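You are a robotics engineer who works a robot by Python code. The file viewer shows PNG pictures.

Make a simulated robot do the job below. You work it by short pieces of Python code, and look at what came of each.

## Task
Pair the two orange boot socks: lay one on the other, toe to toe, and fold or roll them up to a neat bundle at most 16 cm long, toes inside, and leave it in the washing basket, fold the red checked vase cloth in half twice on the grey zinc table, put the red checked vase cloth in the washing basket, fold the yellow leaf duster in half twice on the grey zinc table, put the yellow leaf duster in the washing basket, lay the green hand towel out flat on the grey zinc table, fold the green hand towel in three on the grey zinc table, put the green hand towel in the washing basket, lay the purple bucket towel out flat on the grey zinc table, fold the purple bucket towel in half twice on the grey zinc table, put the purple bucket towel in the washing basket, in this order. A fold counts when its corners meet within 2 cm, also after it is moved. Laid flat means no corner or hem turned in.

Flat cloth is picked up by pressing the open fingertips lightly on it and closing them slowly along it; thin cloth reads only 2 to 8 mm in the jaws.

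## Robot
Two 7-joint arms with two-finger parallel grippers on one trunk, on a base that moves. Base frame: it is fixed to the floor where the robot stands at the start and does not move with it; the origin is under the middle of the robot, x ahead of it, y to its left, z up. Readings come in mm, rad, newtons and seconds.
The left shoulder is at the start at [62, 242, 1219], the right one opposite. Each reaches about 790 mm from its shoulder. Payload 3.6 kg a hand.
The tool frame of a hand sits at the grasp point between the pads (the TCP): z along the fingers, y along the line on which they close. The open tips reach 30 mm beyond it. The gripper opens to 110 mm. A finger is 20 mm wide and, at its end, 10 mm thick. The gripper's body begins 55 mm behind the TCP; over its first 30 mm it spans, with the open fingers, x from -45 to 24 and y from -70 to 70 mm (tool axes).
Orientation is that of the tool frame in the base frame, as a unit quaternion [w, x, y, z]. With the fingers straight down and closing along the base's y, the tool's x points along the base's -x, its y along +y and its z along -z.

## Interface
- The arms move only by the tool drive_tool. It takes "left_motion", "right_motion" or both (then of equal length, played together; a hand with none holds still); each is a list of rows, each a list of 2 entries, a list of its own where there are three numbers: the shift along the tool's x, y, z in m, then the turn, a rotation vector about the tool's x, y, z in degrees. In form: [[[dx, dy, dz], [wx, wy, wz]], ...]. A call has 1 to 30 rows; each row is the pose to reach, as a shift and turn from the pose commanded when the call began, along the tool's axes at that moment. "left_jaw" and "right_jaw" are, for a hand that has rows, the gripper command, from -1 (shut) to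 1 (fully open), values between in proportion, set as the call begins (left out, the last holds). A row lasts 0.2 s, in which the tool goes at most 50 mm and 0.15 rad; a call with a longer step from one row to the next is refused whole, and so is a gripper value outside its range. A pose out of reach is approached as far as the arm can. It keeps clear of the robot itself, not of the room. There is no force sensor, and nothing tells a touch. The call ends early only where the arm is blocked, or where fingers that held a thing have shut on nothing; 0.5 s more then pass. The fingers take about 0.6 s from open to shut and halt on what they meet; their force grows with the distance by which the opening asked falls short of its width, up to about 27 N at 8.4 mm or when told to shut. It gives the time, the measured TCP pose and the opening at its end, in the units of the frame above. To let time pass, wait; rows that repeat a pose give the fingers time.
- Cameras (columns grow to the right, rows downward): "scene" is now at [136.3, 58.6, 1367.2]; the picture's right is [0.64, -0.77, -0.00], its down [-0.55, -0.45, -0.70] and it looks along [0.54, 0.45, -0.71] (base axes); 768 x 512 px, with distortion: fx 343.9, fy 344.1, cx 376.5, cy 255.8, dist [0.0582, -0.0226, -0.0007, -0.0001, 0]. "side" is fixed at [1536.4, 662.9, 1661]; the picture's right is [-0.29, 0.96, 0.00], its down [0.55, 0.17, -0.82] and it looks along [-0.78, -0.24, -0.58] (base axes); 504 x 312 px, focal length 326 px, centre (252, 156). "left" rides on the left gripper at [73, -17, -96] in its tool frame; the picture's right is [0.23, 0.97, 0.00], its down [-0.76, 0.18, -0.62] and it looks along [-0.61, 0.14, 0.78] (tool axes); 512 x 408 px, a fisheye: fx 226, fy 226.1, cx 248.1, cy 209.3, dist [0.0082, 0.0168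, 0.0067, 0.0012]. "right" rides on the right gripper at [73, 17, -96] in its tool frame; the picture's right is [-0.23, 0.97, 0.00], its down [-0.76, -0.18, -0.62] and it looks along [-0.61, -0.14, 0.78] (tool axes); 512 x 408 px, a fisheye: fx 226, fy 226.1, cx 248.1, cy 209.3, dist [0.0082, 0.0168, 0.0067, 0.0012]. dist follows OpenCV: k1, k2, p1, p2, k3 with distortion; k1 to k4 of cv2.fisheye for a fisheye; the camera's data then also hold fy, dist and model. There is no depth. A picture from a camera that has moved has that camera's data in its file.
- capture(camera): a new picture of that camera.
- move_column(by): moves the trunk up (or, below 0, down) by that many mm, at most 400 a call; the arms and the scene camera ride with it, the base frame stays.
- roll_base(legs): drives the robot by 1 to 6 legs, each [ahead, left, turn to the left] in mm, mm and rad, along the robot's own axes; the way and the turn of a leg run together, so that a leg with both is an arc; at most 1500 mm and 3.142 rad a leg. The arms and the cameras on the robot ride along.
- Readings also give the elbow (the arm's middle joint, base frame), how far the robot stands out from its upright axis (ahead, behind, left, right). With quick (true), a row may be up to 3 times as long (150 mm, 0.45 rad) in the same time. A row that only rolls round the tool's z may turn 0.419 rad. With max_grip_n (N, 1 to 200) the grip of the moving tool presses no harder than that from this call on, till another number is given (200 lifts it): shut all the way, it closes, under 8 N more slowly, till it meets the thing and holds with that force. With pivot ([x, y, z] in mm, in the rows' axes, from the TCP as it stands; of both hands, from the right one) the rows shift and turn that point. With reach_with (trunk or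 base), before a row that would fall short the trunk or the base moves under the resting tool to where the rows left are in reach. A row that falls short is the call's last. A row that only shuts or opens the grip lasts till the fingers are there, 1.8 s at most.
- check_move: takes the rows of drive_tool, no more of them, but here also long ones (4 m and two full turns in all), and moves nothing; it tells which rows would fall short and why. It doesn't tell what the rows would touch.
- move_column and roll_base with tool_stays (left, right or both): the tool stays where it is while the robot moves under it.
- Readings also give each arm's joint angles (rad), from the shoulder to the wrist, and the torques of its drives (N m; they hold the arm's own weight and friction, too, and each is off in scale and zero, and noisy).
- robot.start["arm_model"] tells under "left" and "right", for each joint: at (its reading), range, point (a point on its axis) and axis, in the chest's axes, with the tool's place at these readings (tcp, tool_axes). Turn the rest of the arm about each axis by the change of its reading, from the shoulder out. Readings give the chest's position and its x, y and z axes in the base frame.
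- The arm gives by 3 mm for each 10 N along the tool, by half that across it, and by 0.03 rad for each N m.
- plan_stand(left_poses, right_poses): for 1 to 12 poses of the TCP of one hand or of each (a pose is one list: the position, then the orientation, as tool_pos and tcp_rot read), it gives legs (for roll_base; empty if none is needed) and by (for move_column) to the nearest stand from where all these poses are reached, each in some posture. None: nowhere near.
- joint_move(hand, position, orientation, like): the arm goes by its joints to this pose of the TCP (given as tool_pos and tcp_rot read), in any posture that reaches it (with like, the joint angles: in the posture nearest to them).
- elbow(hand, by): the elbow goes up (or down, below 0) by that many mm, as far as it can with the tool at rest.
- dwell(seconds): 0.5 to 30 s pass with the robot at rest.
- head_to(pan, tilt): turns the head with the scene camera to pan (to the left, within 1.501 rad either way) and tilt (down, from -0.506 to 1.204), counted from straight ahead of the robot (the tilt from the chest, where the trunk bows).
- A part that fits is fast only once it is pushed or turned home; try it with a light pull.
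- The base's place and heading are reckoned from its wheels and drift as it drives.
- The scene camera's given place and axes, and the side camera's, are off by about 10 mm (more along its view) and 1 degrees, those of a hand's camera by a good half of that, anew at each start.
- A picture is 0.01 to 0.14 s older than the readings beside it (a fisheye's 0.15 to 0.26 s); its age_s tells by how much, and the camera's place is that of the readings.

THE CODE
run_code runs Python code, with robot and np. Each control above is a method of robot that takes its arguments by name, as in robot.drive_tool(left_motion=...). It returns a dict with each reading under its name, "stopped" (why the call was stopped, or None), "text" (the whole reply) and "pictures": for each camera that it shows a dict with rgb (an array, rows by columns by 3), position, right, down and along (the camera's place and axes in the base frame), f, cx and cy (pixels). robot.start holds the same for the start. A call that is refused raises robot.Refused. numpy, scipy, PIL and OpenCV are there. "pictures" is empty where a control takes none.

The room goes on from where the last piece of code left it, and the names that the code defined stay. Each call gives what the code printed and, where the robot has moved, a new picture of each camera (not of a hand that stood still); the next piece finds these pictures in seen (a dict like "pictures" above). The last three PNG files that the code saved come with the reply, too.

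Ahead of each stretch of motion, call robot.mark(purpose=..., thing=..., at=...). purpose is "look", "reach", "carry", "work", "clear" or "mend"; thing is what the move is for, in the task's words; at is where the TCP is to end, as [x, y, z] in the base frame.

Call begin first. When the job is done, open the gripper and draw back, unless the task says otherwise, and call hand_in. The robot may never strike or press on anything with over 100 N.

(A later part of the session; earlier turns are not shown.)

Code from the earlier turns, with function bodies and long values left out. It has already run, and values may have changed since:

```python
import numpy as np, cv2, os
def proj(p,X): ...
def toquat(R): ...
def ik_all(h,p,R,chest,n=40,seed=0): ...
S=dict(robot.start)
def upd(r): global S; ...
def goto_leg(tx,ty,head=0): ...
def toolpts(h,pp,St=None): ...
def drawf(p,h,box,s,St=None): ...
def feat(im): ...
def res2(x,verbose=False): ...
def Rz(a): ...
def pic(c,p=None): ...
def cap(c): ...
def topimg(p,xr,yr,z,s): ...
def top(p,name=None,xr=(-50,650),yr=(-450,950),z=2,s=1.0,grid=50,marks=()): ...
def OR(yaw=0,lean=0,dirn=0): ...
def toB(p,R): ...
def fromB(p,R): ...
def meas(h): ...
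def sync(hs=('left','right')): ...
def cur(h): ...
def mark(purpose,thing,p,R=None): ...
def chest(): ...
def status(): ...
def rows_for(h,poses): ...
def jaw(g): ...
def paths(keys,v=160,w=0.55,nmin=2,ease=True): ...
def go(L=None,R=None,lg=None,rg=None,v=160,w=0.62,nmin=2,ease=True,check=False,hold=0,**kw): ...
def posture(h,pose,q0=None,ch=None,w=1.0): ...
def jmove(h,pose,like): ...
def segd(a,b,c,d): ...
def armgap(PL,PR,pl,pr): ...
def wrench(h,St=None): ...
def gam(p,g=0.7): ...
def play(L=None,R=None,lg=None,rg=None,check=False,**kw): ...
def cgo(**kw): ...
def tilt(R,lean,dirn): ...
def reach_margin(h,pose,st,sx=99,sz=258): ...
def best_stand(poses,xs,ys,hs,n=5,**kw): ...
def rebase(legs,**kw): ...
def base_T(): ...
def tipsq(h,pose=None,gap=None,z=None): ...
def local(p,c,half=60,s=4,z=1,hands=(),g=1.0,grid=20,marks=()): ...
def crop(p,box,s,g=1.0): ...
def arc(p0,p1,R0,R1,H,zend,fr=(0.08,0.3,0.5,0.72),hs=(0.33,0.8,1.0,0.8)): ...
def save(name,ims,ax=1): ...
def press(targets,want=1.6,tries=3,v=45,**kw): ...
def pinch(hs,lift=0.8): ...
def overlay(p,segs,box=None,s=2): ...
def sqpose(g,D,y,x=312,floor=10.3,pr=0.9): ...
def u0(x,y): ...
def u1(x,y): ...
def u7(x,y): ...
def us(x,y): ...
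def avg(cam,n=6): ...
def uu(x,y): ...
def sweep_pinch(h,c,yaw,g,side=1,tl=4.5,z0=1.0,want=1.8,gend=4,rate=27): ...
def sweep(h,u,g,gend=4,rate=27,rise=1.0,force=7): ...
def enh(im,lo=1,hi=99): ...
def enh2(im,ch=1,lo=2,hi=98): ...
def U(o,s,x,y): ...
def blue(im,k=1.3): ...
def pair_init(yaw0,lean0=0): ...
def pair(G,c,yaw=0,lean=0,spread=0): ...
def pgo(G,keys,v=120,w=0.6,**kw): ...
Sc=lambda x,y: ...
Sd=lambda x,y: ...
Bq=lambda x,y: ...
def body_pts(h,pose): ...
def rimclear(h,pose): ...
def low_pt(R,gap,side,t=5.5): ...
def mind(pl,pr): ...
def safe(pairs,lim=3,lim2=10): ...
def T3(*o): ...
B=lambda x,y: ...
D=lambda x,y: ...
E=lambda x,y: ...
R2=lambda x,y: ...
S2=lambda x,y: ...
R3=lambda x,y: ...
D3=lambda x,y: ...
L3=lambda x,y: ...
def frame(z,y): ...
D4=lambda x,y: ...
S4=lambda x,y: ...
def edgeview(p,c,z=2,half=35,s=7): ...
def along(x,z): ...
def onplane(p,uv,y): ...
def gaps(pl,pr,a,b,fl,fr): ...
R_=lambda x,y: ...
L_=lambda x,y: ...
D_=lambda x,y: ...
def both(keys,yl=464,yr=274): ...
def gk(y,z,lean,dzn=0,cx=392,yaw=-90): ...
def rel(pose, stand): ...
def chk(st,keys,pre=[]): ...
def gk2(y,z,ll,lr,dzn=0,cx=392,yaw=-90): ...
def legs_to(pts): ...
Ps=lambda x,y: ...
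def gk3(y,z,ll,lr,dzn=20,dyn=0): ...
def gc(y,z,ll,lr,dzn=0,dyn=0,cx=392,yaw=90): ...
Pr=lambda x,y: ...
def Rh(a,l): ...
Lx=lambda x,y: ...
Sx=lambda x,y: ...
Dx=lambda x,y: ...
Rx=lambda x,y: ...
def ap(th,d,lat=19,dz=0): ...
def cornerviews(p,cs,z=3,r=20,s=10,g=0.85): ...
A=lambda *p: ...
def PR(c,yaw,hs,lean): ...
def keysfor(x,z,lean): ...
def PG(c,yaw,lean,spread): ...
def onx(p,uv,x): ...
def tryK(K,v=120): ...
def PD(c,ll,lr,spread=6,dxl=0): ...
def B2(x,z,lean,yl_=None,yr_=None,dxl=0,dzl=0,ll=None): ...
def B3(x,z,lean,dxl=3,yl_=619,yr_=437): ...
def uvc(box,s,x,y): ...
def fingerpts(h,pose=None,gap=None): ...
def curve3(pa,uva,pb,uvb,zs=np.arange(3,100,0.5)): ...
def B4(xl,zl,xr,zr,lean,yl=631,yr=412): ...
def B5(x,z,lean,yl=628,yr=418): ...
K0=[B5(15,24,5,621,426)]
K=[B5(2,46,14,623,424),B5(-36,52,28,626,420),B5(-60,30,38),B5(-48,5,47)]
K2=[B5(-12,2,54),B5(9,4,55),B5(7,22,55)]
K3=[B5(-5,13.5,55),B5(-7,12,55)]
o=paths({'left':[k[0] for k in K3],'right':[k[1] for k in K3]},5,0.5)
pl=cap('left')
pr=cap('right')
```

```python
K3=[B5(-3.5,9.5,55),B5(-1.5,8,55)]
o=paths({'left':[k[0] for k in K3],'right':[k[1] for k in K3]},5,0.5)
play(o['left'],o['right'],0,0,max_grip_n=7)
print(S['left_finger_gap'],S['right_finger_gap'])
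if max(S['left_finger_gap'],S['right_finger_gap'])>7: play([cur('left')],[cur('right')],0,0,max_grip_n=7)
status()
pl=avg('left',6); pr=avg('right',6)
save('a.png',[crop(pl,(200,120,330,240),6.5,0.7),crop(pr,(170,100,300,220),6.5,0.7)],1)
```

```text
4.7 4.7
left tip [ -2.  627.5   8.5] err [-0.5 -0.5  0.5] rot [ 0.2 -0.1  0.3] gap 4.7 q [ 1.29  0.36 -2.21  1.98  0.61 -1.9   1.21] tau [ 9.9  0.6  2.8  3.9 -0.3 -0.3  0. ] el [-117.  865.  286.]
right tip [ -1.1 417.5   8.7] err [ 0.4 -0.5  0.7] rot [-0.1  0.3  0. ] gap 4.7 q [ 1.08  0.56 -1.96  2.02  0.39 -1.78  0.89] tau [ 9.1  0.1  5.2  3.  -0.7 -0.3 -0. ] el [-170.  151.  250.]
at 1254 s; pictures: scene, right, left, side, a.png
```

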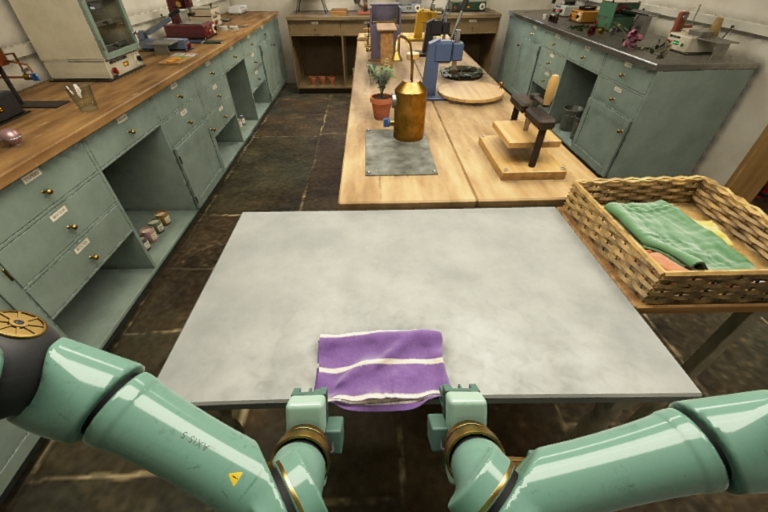

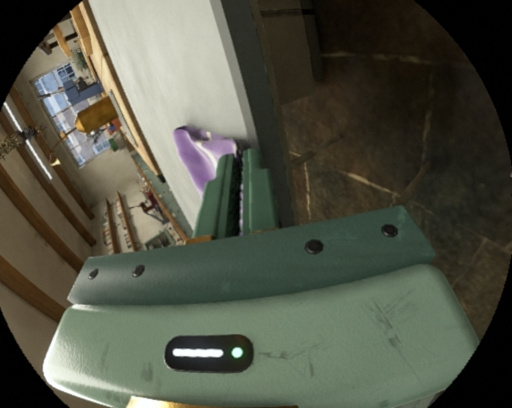

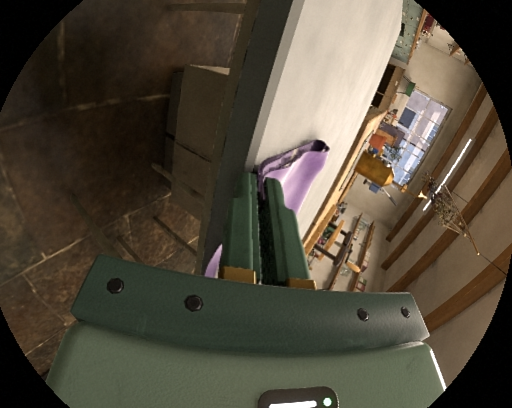

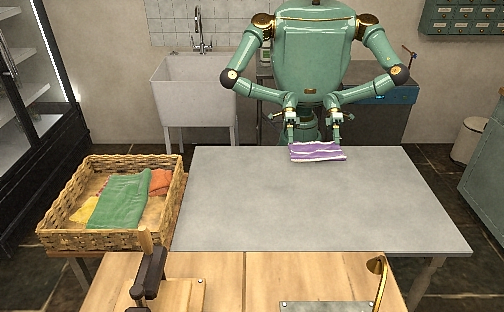

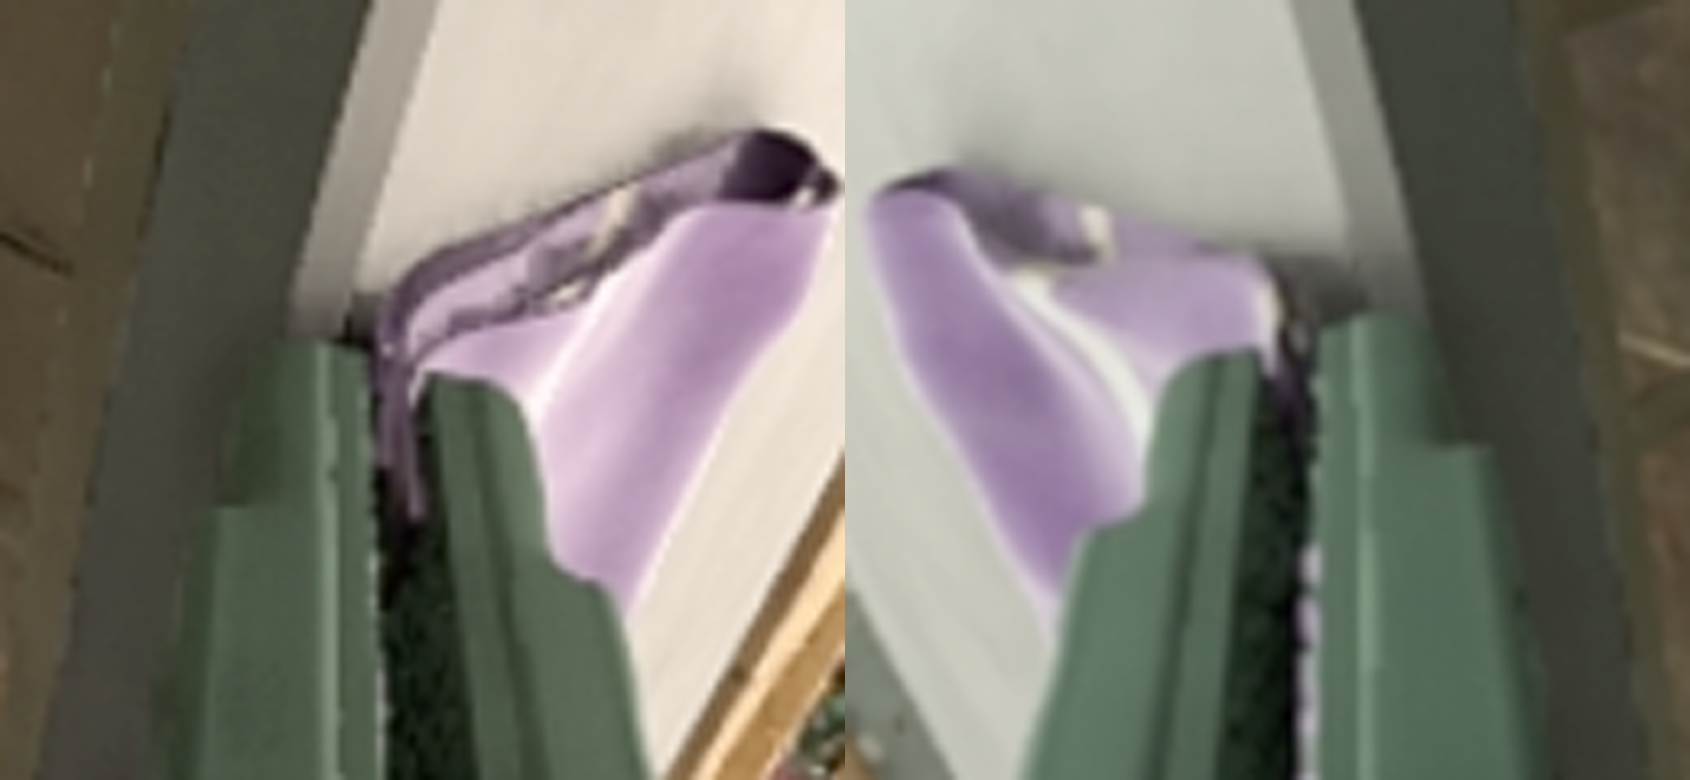

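```python
pl=avg('left',16); pr=avg('right',16); ps=avg('scene',10)
def ruler(p,h,box,s,sx,g=0.6):
    im=crop(p,box,s,g); P0,R=meas(h)
    for d in range(0,31,5):
        u=proj(p,P0+R@np.array([sx,0,-d]))[0]; q=(int((u[0]+.5-box[0])*s),int((u[1]+.5-box[1])*s))
        cv2.line(im,(q[0]+70,q[1]),(q[0]+110,q[1]),(255,255,0),1); cv2.putText(im,str(d),(q[0]+115,q[1]+5),0,0.6,(255,255,0),1)
    return im
save('a.png',[ruler(pl,'left',(240,155,290,215),16,12),ruler(pr,'right',(212,130,262,190),16,14)],1)
save('b.png',[top(ps,xr=(-60,170),yr=(380,660),z=4,s=3.5,grid=10)],1)
```

```text
at 1254 s; pictures: a.png, b.png
```

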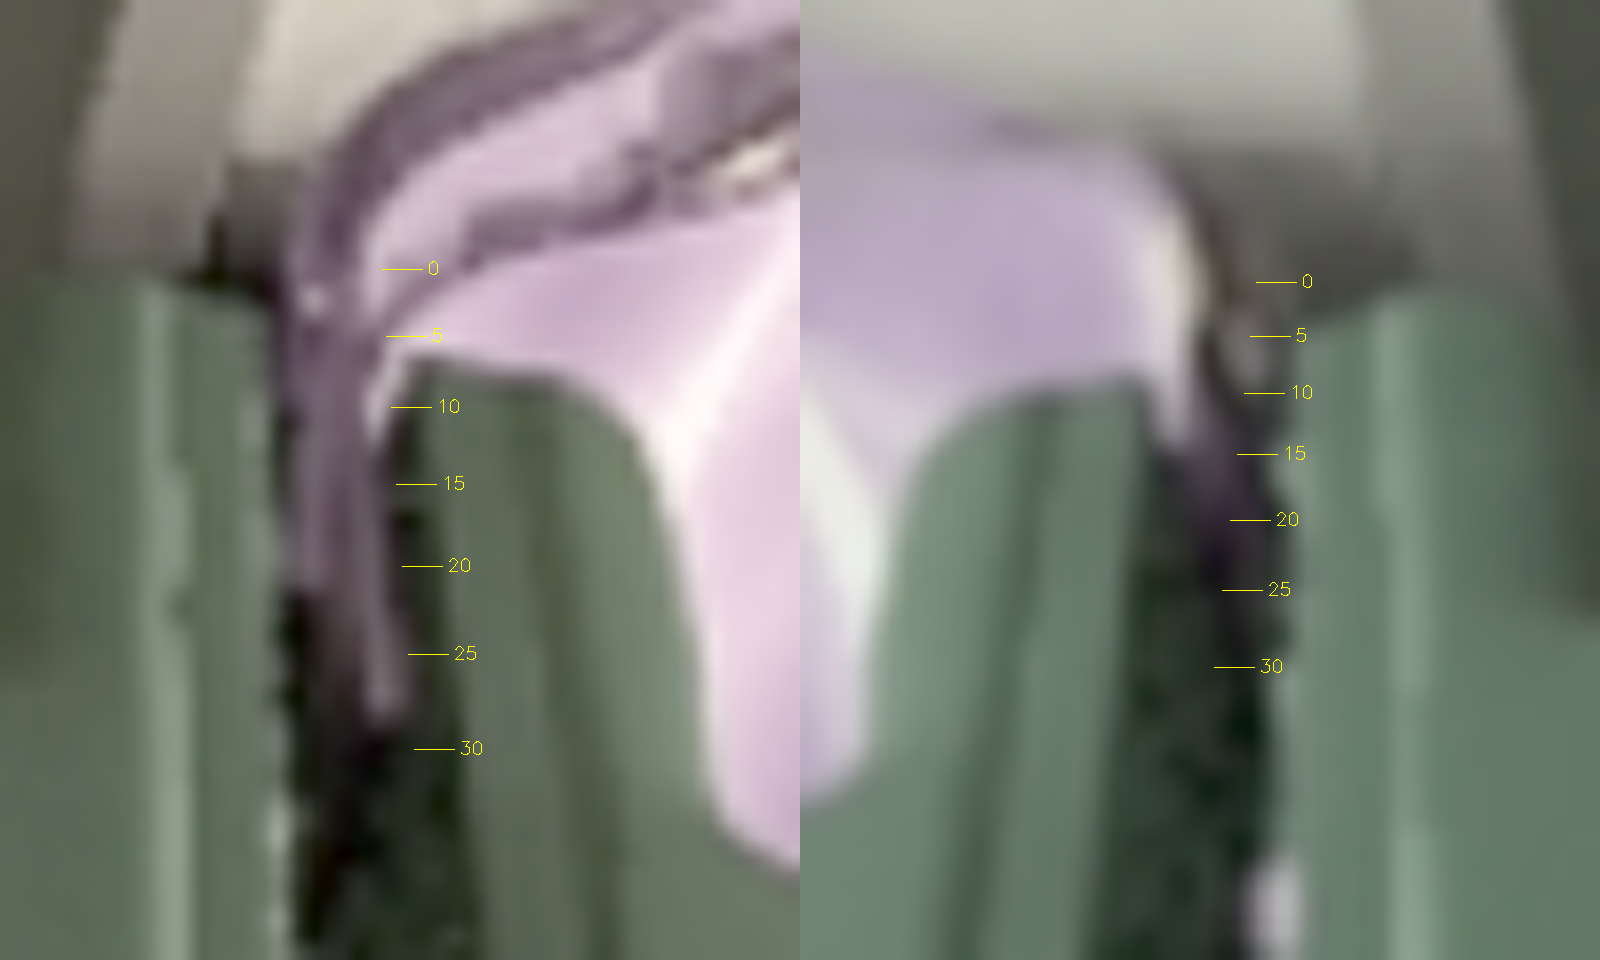

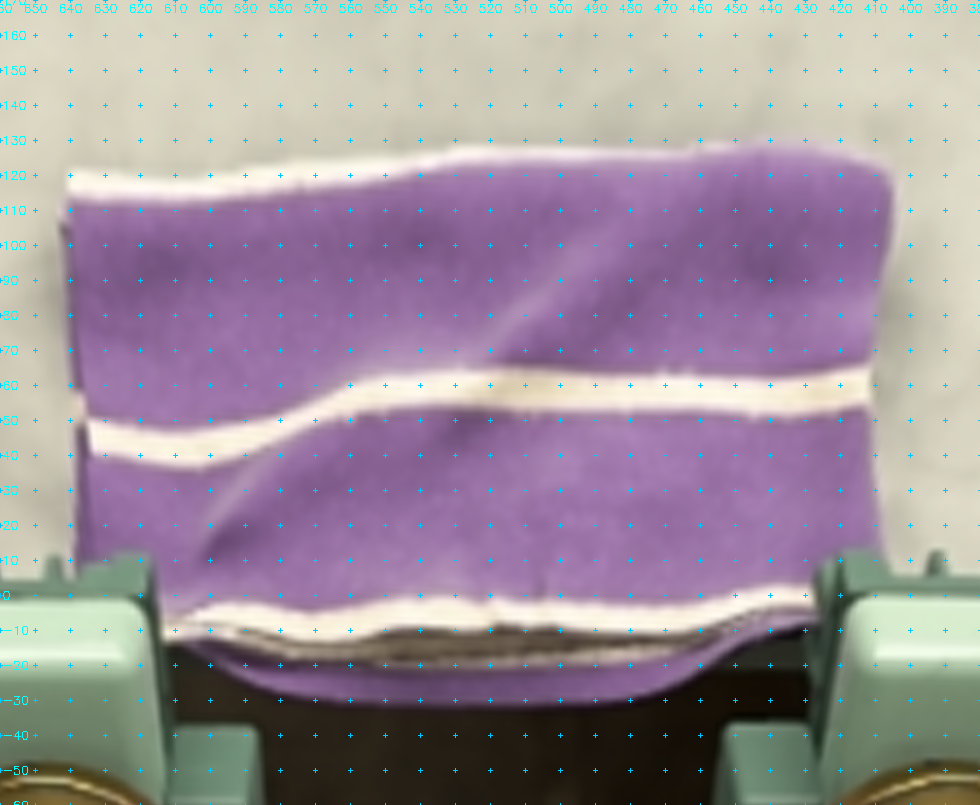

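```python
play([cur('left')],[cur('right')],0,0,max_grip_n=22)
print(S['left_finger_gap'],S['right_finger_gap'])
K=[B5(8,35,54),B5(35,85,50),B5(72,130,45),B5(92,168,42)]
print(tryK(K+[B5(100,258,42)]))
mark('carry','purple bucket towel',A(385,-62,25),OR(-90,30,0))
cgo(L=[k[0] for k in K],R=[k[1] for k in K],v=[60,85,75,55])
status()
pl=avg('left',6); pr=avg('right',6); ps=avg('scene',6); pd=avg('side',8)
save('a.png',[crop(pl,(130,80,330,260),4,0.7),crop(pr,(170,60,370,240),4,0.7)],1)
save('b.png',[crop(ps,(285,255,485,385),5,0.8),crop(pd,(275,115,360,180),10,1.0)],1)
```

```text
4.2 4.2
(13, 'every row is in reach')
left tip [ 92.1 627.5 167.8] err [ 0.1 -0.5 -0.2] rot [-0.2 -0.1  0.1] gap 4.2 q [ 1.75  0.48 -1.95  1.98  1.19 -1.52  0.64] tau [13.1  0.7  4.5 -0.2 -0.5 -0.3  0. ] el [-101.  897.  429.]
right tip [ 92.8 417.7 167.7] err [ 0.8 -0.3 -0.3] rot [0.2 0.1 0. ] gap 3.9 q [ 1.5   0.61 -1.66  2.01  1.15 -1.66  0.45] tau [13.4 -0.4  7.8  0.2 -0.8 -0.1 -0.1] el [-129.  140.  367.]
at 1259 s; pictures: scene, right, left, side, a.png, b.png
```

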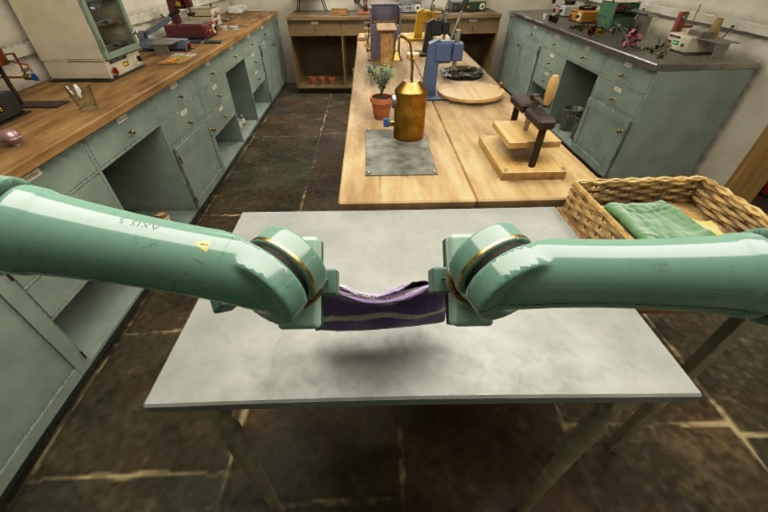

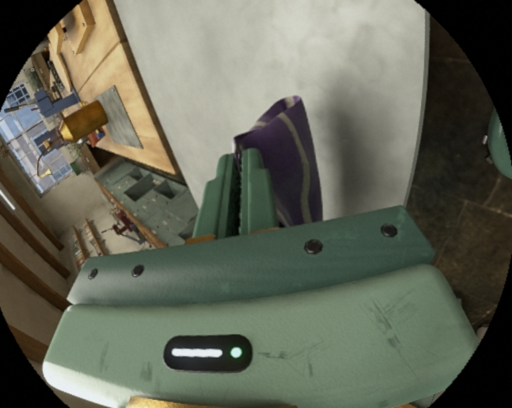

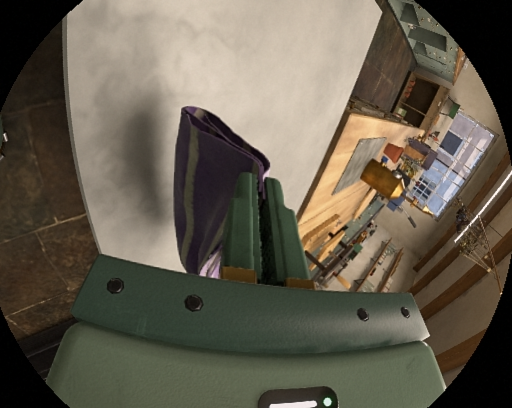

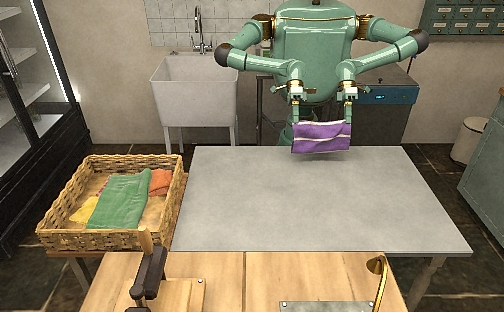

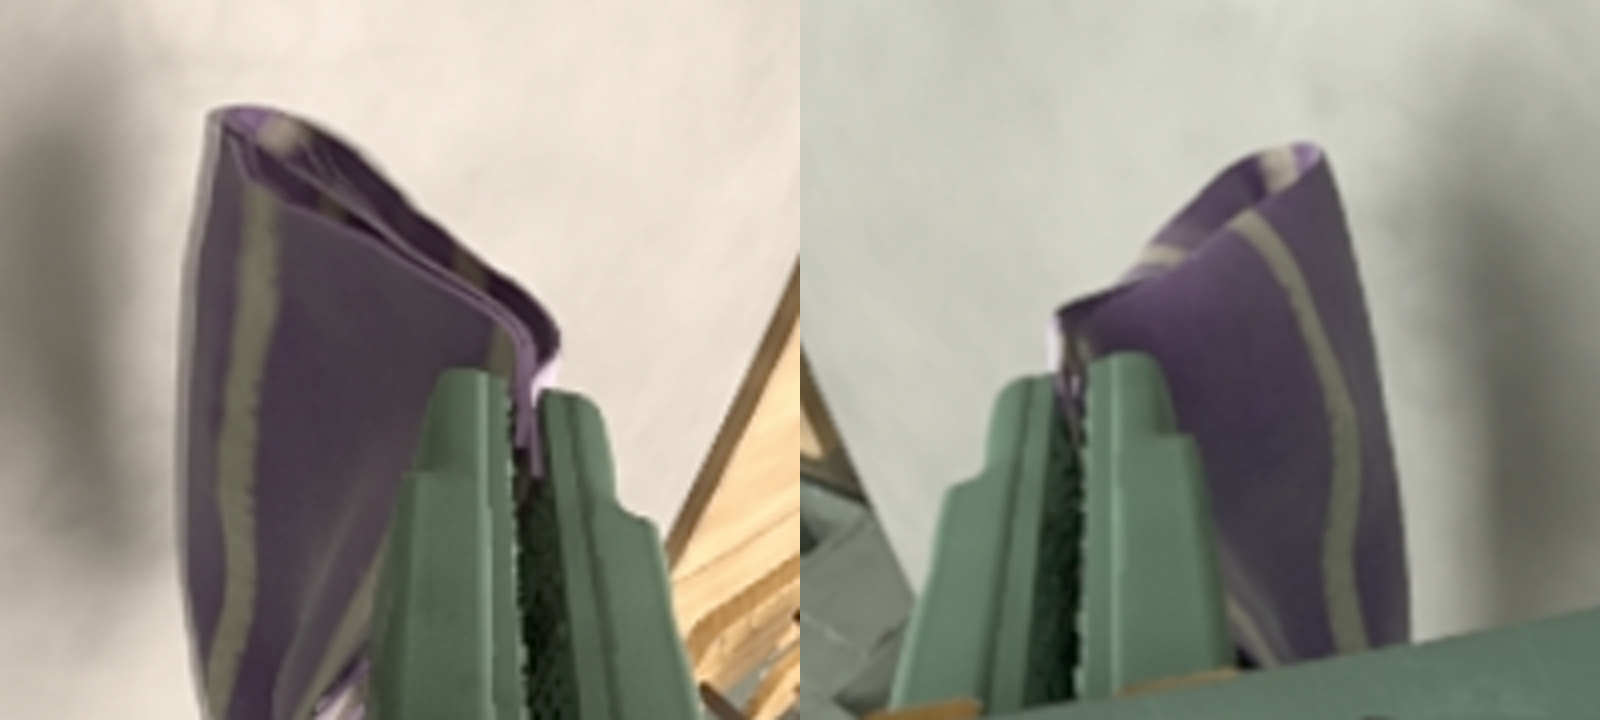

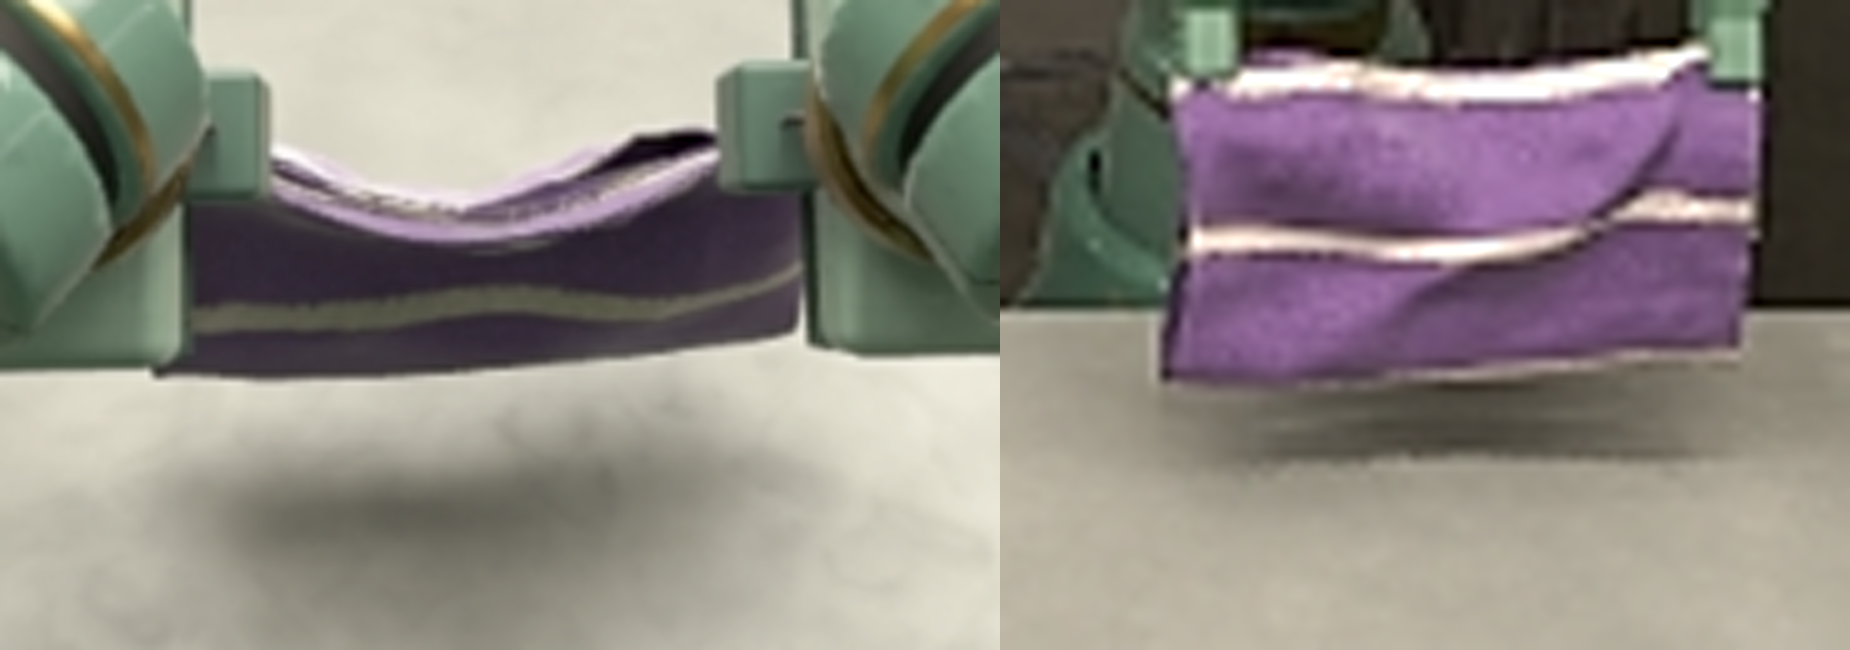

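```python
print('L bottom',T3((pl,uvc((130,80),4,228,108)),(pd,uvc((275,115),10,1738-1000,355))))
print('R bottom',T3((pr,uvc((170,60),4,1315-800,145)),(pd,uvc((275,115),10,1165-1000,380))))
print(base_T(), S['stands out'])
```

```text
L bottom (array([108.2, 643.4,  47.6]), array([1.8, 1.8]))
R bottom (array([121.8, 407.6,  43.2]), array([2.6, 2.6]))
[-441.9  541.2   -0.5] [540.0, 320.0, 430.0, 460.0]
at 1259 s; pictures: none, as the robot has not moved
```

```python
K=[B5(100,252,42)]
cgo(L=[k[0] for k in K],R=[k[1] for k in K],v=90)
r=rebase(legs_to([(-245,-158,0)]))
print(r['stopped'],base_T()); status()
ps=avg('scene',6); pd=avg('side',8); pl=avg('left',6); pr=avg('right',6)
```

```text
None [-254.2 -144.9   -1.3]
left tip [291.9 -61.2 252. ] err [0. 0. 0.] rot [0. 0. 0.] gap 4.2 q [ 1.94  0.5  -1.88  1.99  1.44 -1.56  0.53] tau [13.4  0.   4.6 -1.5 -0.4 -0.3  0.1] el [ 83. 215. 482.]
right tip [ 290.3 -271.2  252.2] err [0. 0. 0.] rot [0. 0. 0.] gap 3.9 q [ 1.7   0.61 -1.59  2.01  1.41 -1.74  0.41] tau [13.6  0.2  8.1 -0.6 -0.8 -0.1 -0.1] el [  60. -547.  419.]
at 1265 s; pictures: scene, right, left, side
```

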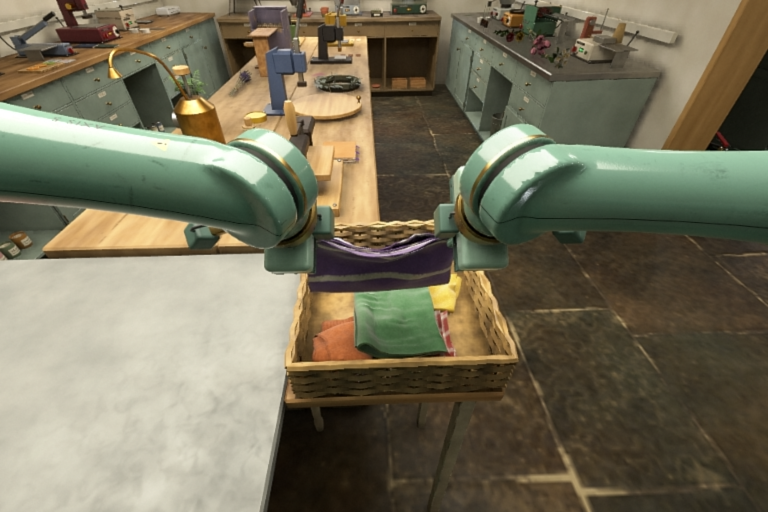

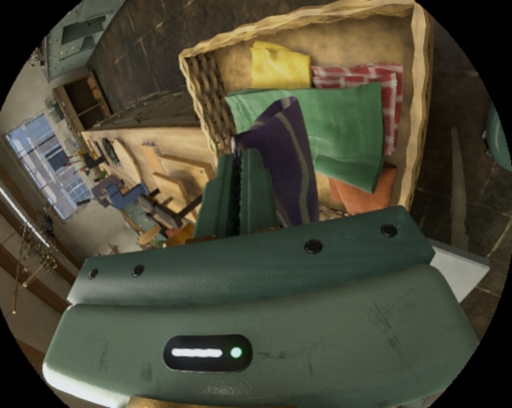

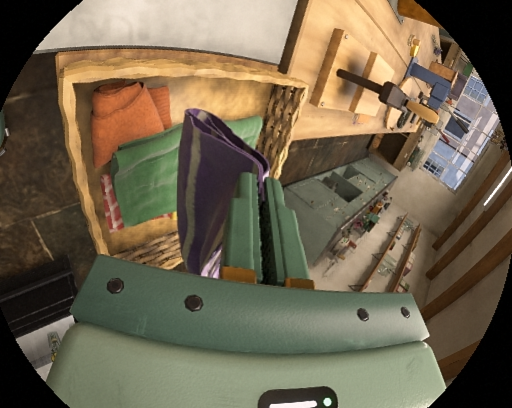

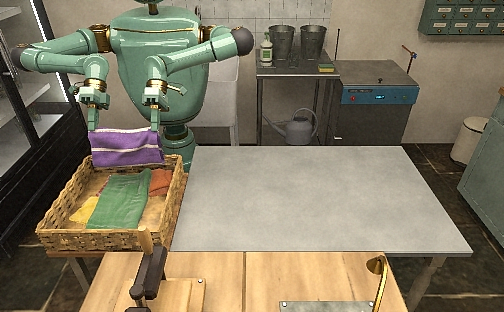

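```python
save('a.png',[top(pl,xr=(150,600),yr=(-400,40),z=92,s=1.8,grid=50),top(pr,xr=(150,600),yr=(-400,40),z=92,s=1.8,grid=50)],1)
save('b.png',[top(pl,xr=(190,580),yr=(-380,-10),z=22,s=2.2,grid=20),top(pr,xr=(190,580),yr=(-380,-10),z=22,s=2.2,grid=20)],1)
save('c.png',[top(ps,xr=(-40,600),yr=(-400,100),z=0,s=1.5,grid=50),top(pl,xr=(-40,600),yr=(-400,100),z=0,s=1.5,grid=50)],1)
```

```text
at 1265 s; pictures: a.png, b.png, c.png
```

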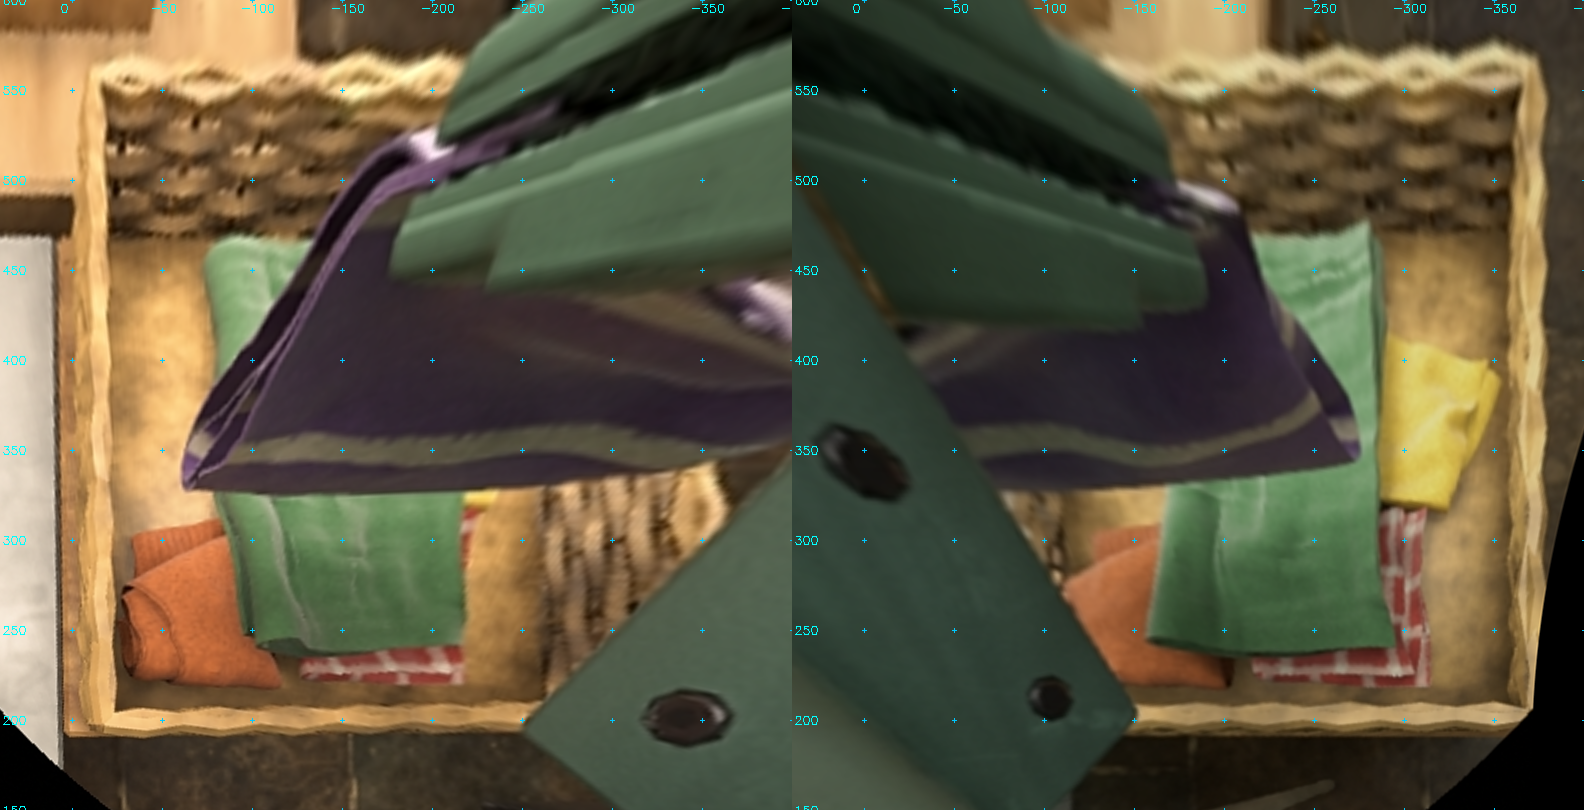

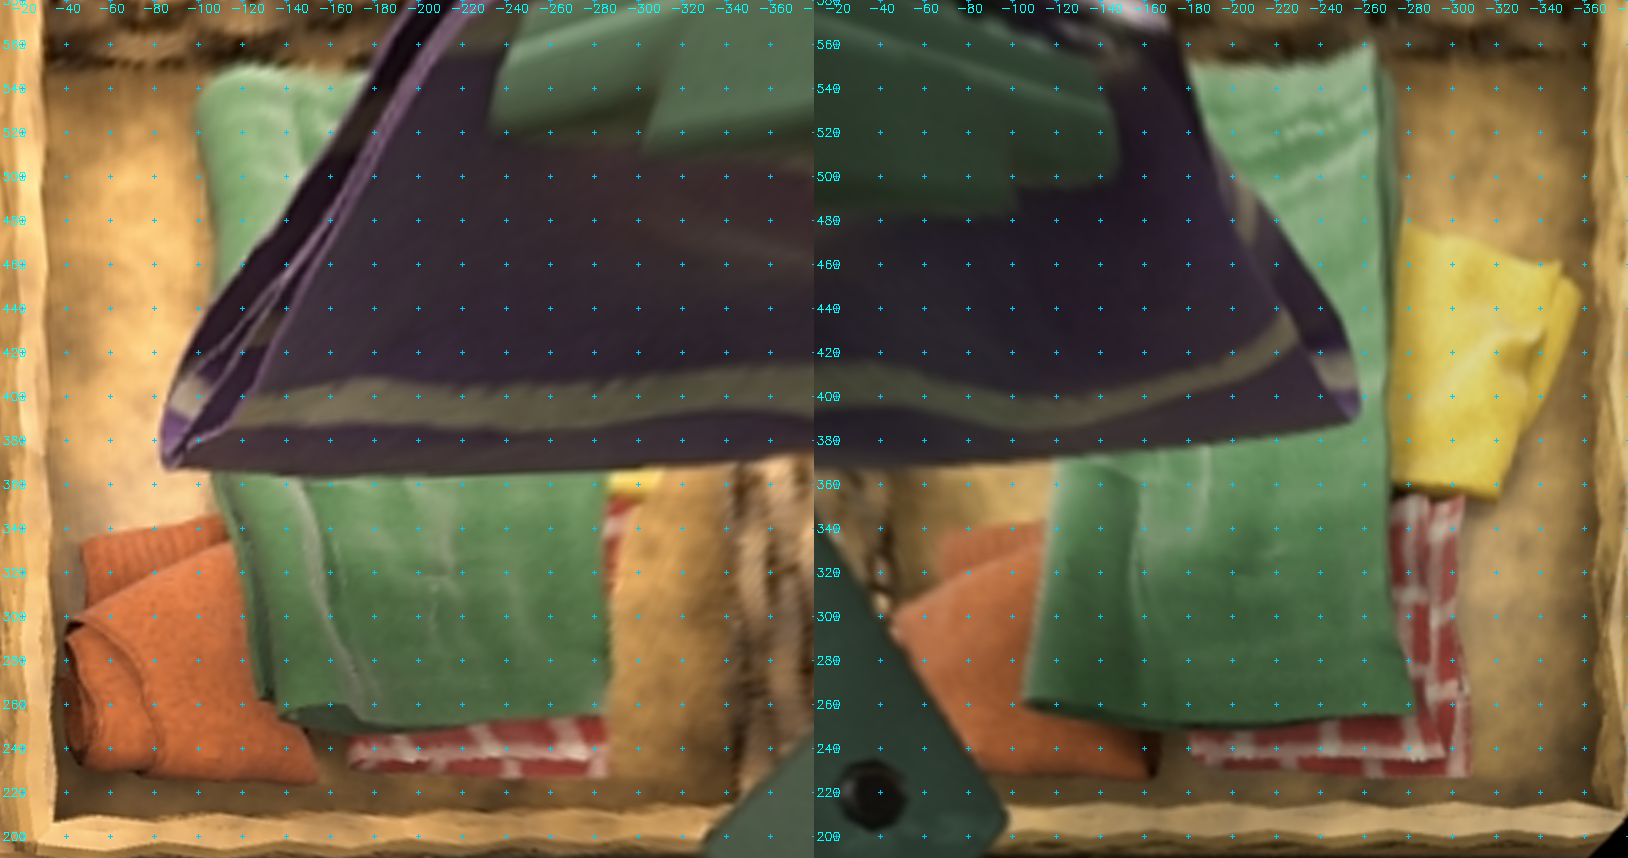

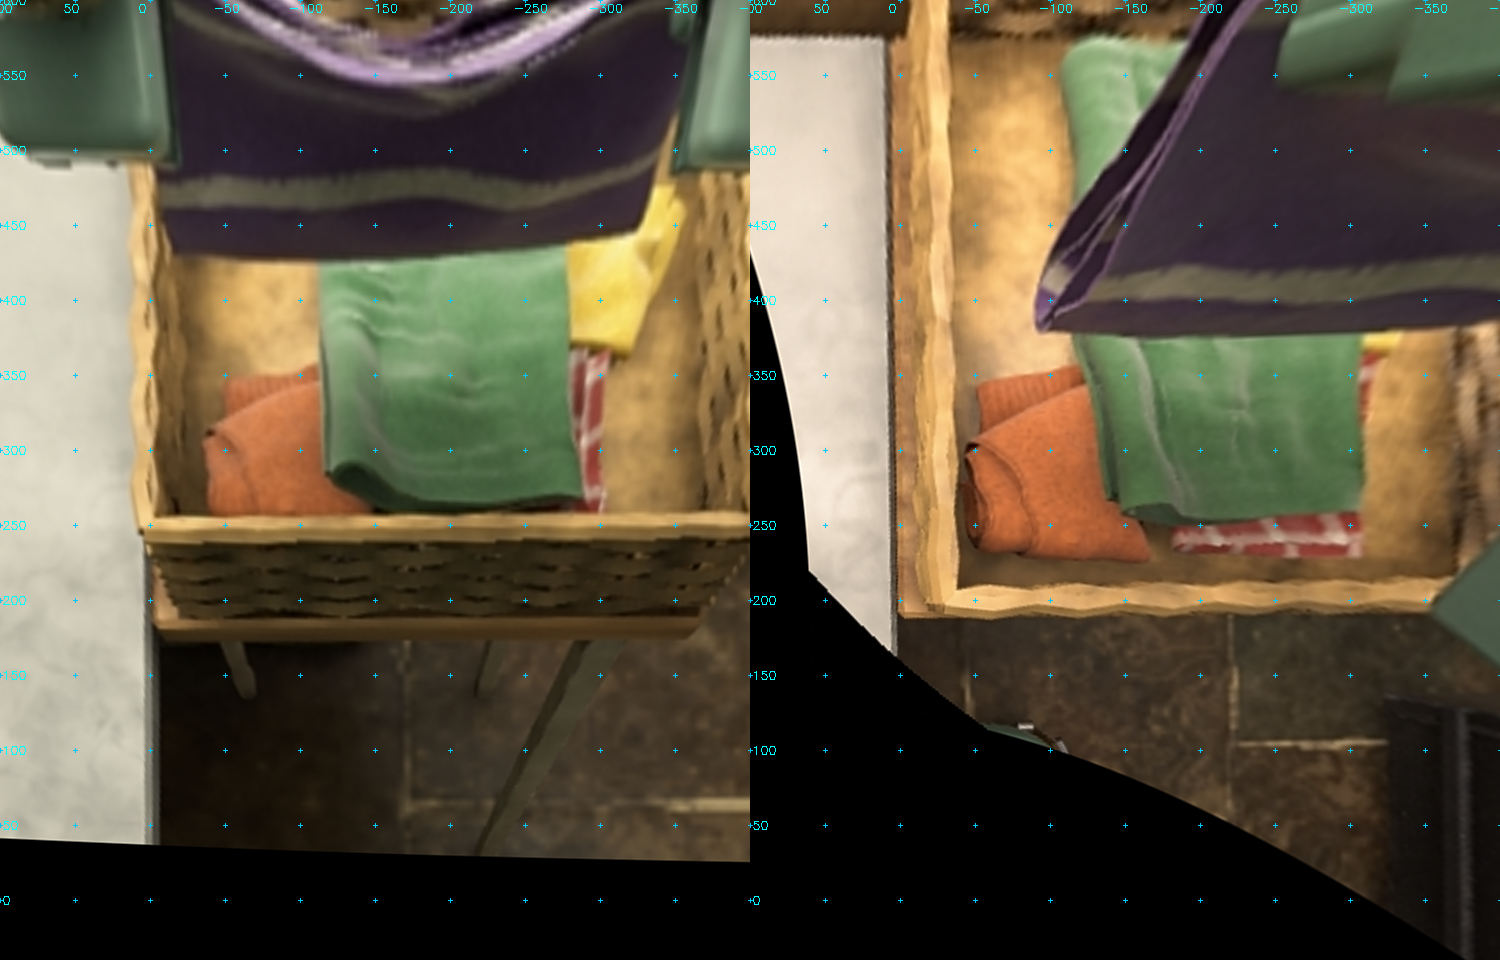

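```python
def B6(xl,zl,xr,zr,lean,yl=-64,yr=-274.5): return (A(xl,yl,zl),OR(-90,lean,0)),(A(xr,yr,zr),OR(90,lean,0))
KA=[B6(400,240,396,240,43),B6(480,200,472,202,44),B6(490,172,480,175,44)]
KB=[B6(483,148,473,153,44),B6(462,130,456,137,43),B6(440,104,436,113,41)]
KC=[B6(413,72,410,84,38),B6(393,44,390,59,35),B6(384,26,380,44,32)]
KD=[B6(380,29,376,47,31),B6(362,33,360,50,27),B6(348,44,348,58,23),B6(345,90,345,95,20)]
print(tryK(KA+KB+KC+KD))
print(safe(KB+KC+KD))
```

```text
(22, 'every row is in reach')
[(None, 165), (None, 200)] [(None, 170), (112, 205)] 121
[(None, 149), (None, 184)] [(None, 156), (98, 191)] 121
[(None, 126), (None, 161)] [(None, 135), (77, 170)] 121
[(None, 100), (None, 135)] [(None, 112), (54, 147)] 121
[(None, 77), (None, 112)] [(None, 92), (34, 127)] 121
[(None, 64), (None, 99)] [(None, 82), (24, 117)] 121
[(None, 69), (None, 103)] [(None, 87), (28, 121)] 121
[(None, 80), (None, 113)] [(None, 97), (37, 130)] 121
[(None, 97), (None, 130)] [(None, 111), (51, 144)] 121
[(None, 148), (None, 180)] [(None, 153), (92, 185)] 121
True
at 1265 s; pictures: scene, side
```

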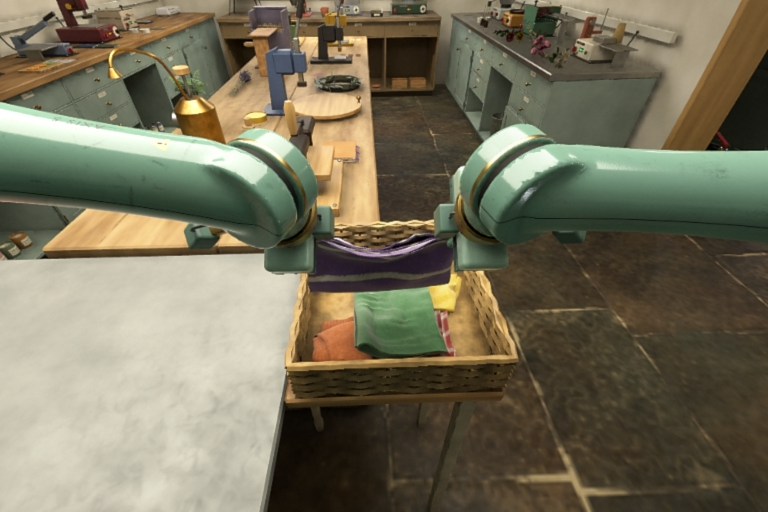

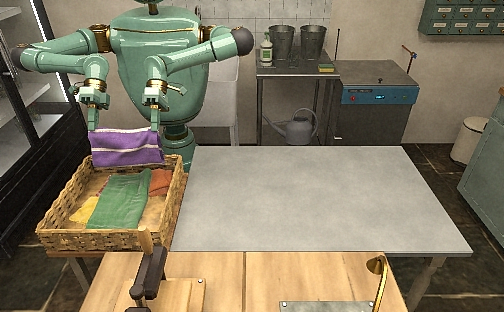

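```python
KB=[B6(483,148,473,153,43),B6(462,130,456,137,41),B6(440,104,436,113,38)]
KC=[B6(413,72,410,84,34),B6(393,44,390,59,29),B6(384,26,380,44,26)]
KD=[B6(380,29,376,47,25),B6(362,33,360,50,22),B6(348,44,348,58,19),B6(345,90,345,95,17)]
print(safe(KC+KD))
mark('carry','purple bucket towel',*KC[-1][0])
cgo(L=[k[0] for k in KA],R=[k[1] for k in KA],v=[110,90,50])
status()
pl=avg('left',4); pr=avg('right',4); pd=avg('side',8); ps=avg('scene',4)
save('a.png',[crop(pl,(100,40,330,260),3.5,0.7),crop(pr,(170,30,400,250),3.5,0.7)],1)
save('b.png',[crop(pd,(30,130,200,260),7,1.0)],1)
```

```text
[(None, 107), (None, 141)] [(None, 119), (60, 153)] 121
[(None, 87), (None, 121)] [(None, 102), (43, 136)] 121
[(None, 74), (None, 108)] [(None, 92), (33, 126)] 121
[(None, 79), (None, 112)] [(None, 97), (37, 130)] 121
[(None, 88), (None, 120)] [(None, 105), (44, 137)] 121
[(None, 104), (None, 135)] [(None, 118), (56, 149)] 121
[(None, 153), (None, 184)] [(None, 158), (96, 189)] 121
True
left tip [490.2 -64.  171.7] err [ 0.2 -0.  -0.3] rot [ 0.2  0.2 -0.2] gap 4.2 q [ 1.62  0.16 -1.81  0.92  1.29 -1.02 -0.22] tau [17.9  0.7  3.6 -0.5 -0.3  0.1  0.1] el [114. 111. 390.]
right tip [ 480.1 -274.1  174.9] err [ 0.1  0.4 -0.1] rot [-0.  -0.   0.1] gap 3.9 q [ 1.49  0.26 -1.52  1.02  1.13 -1.13 -0.3 ] tau [17.9  0.1  6.5  0.5 -0.7  0.2  0. ] el [  95. -447.  360.]
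at 1268 s; pictures: scene, right, left, side, a.png, b.png
```

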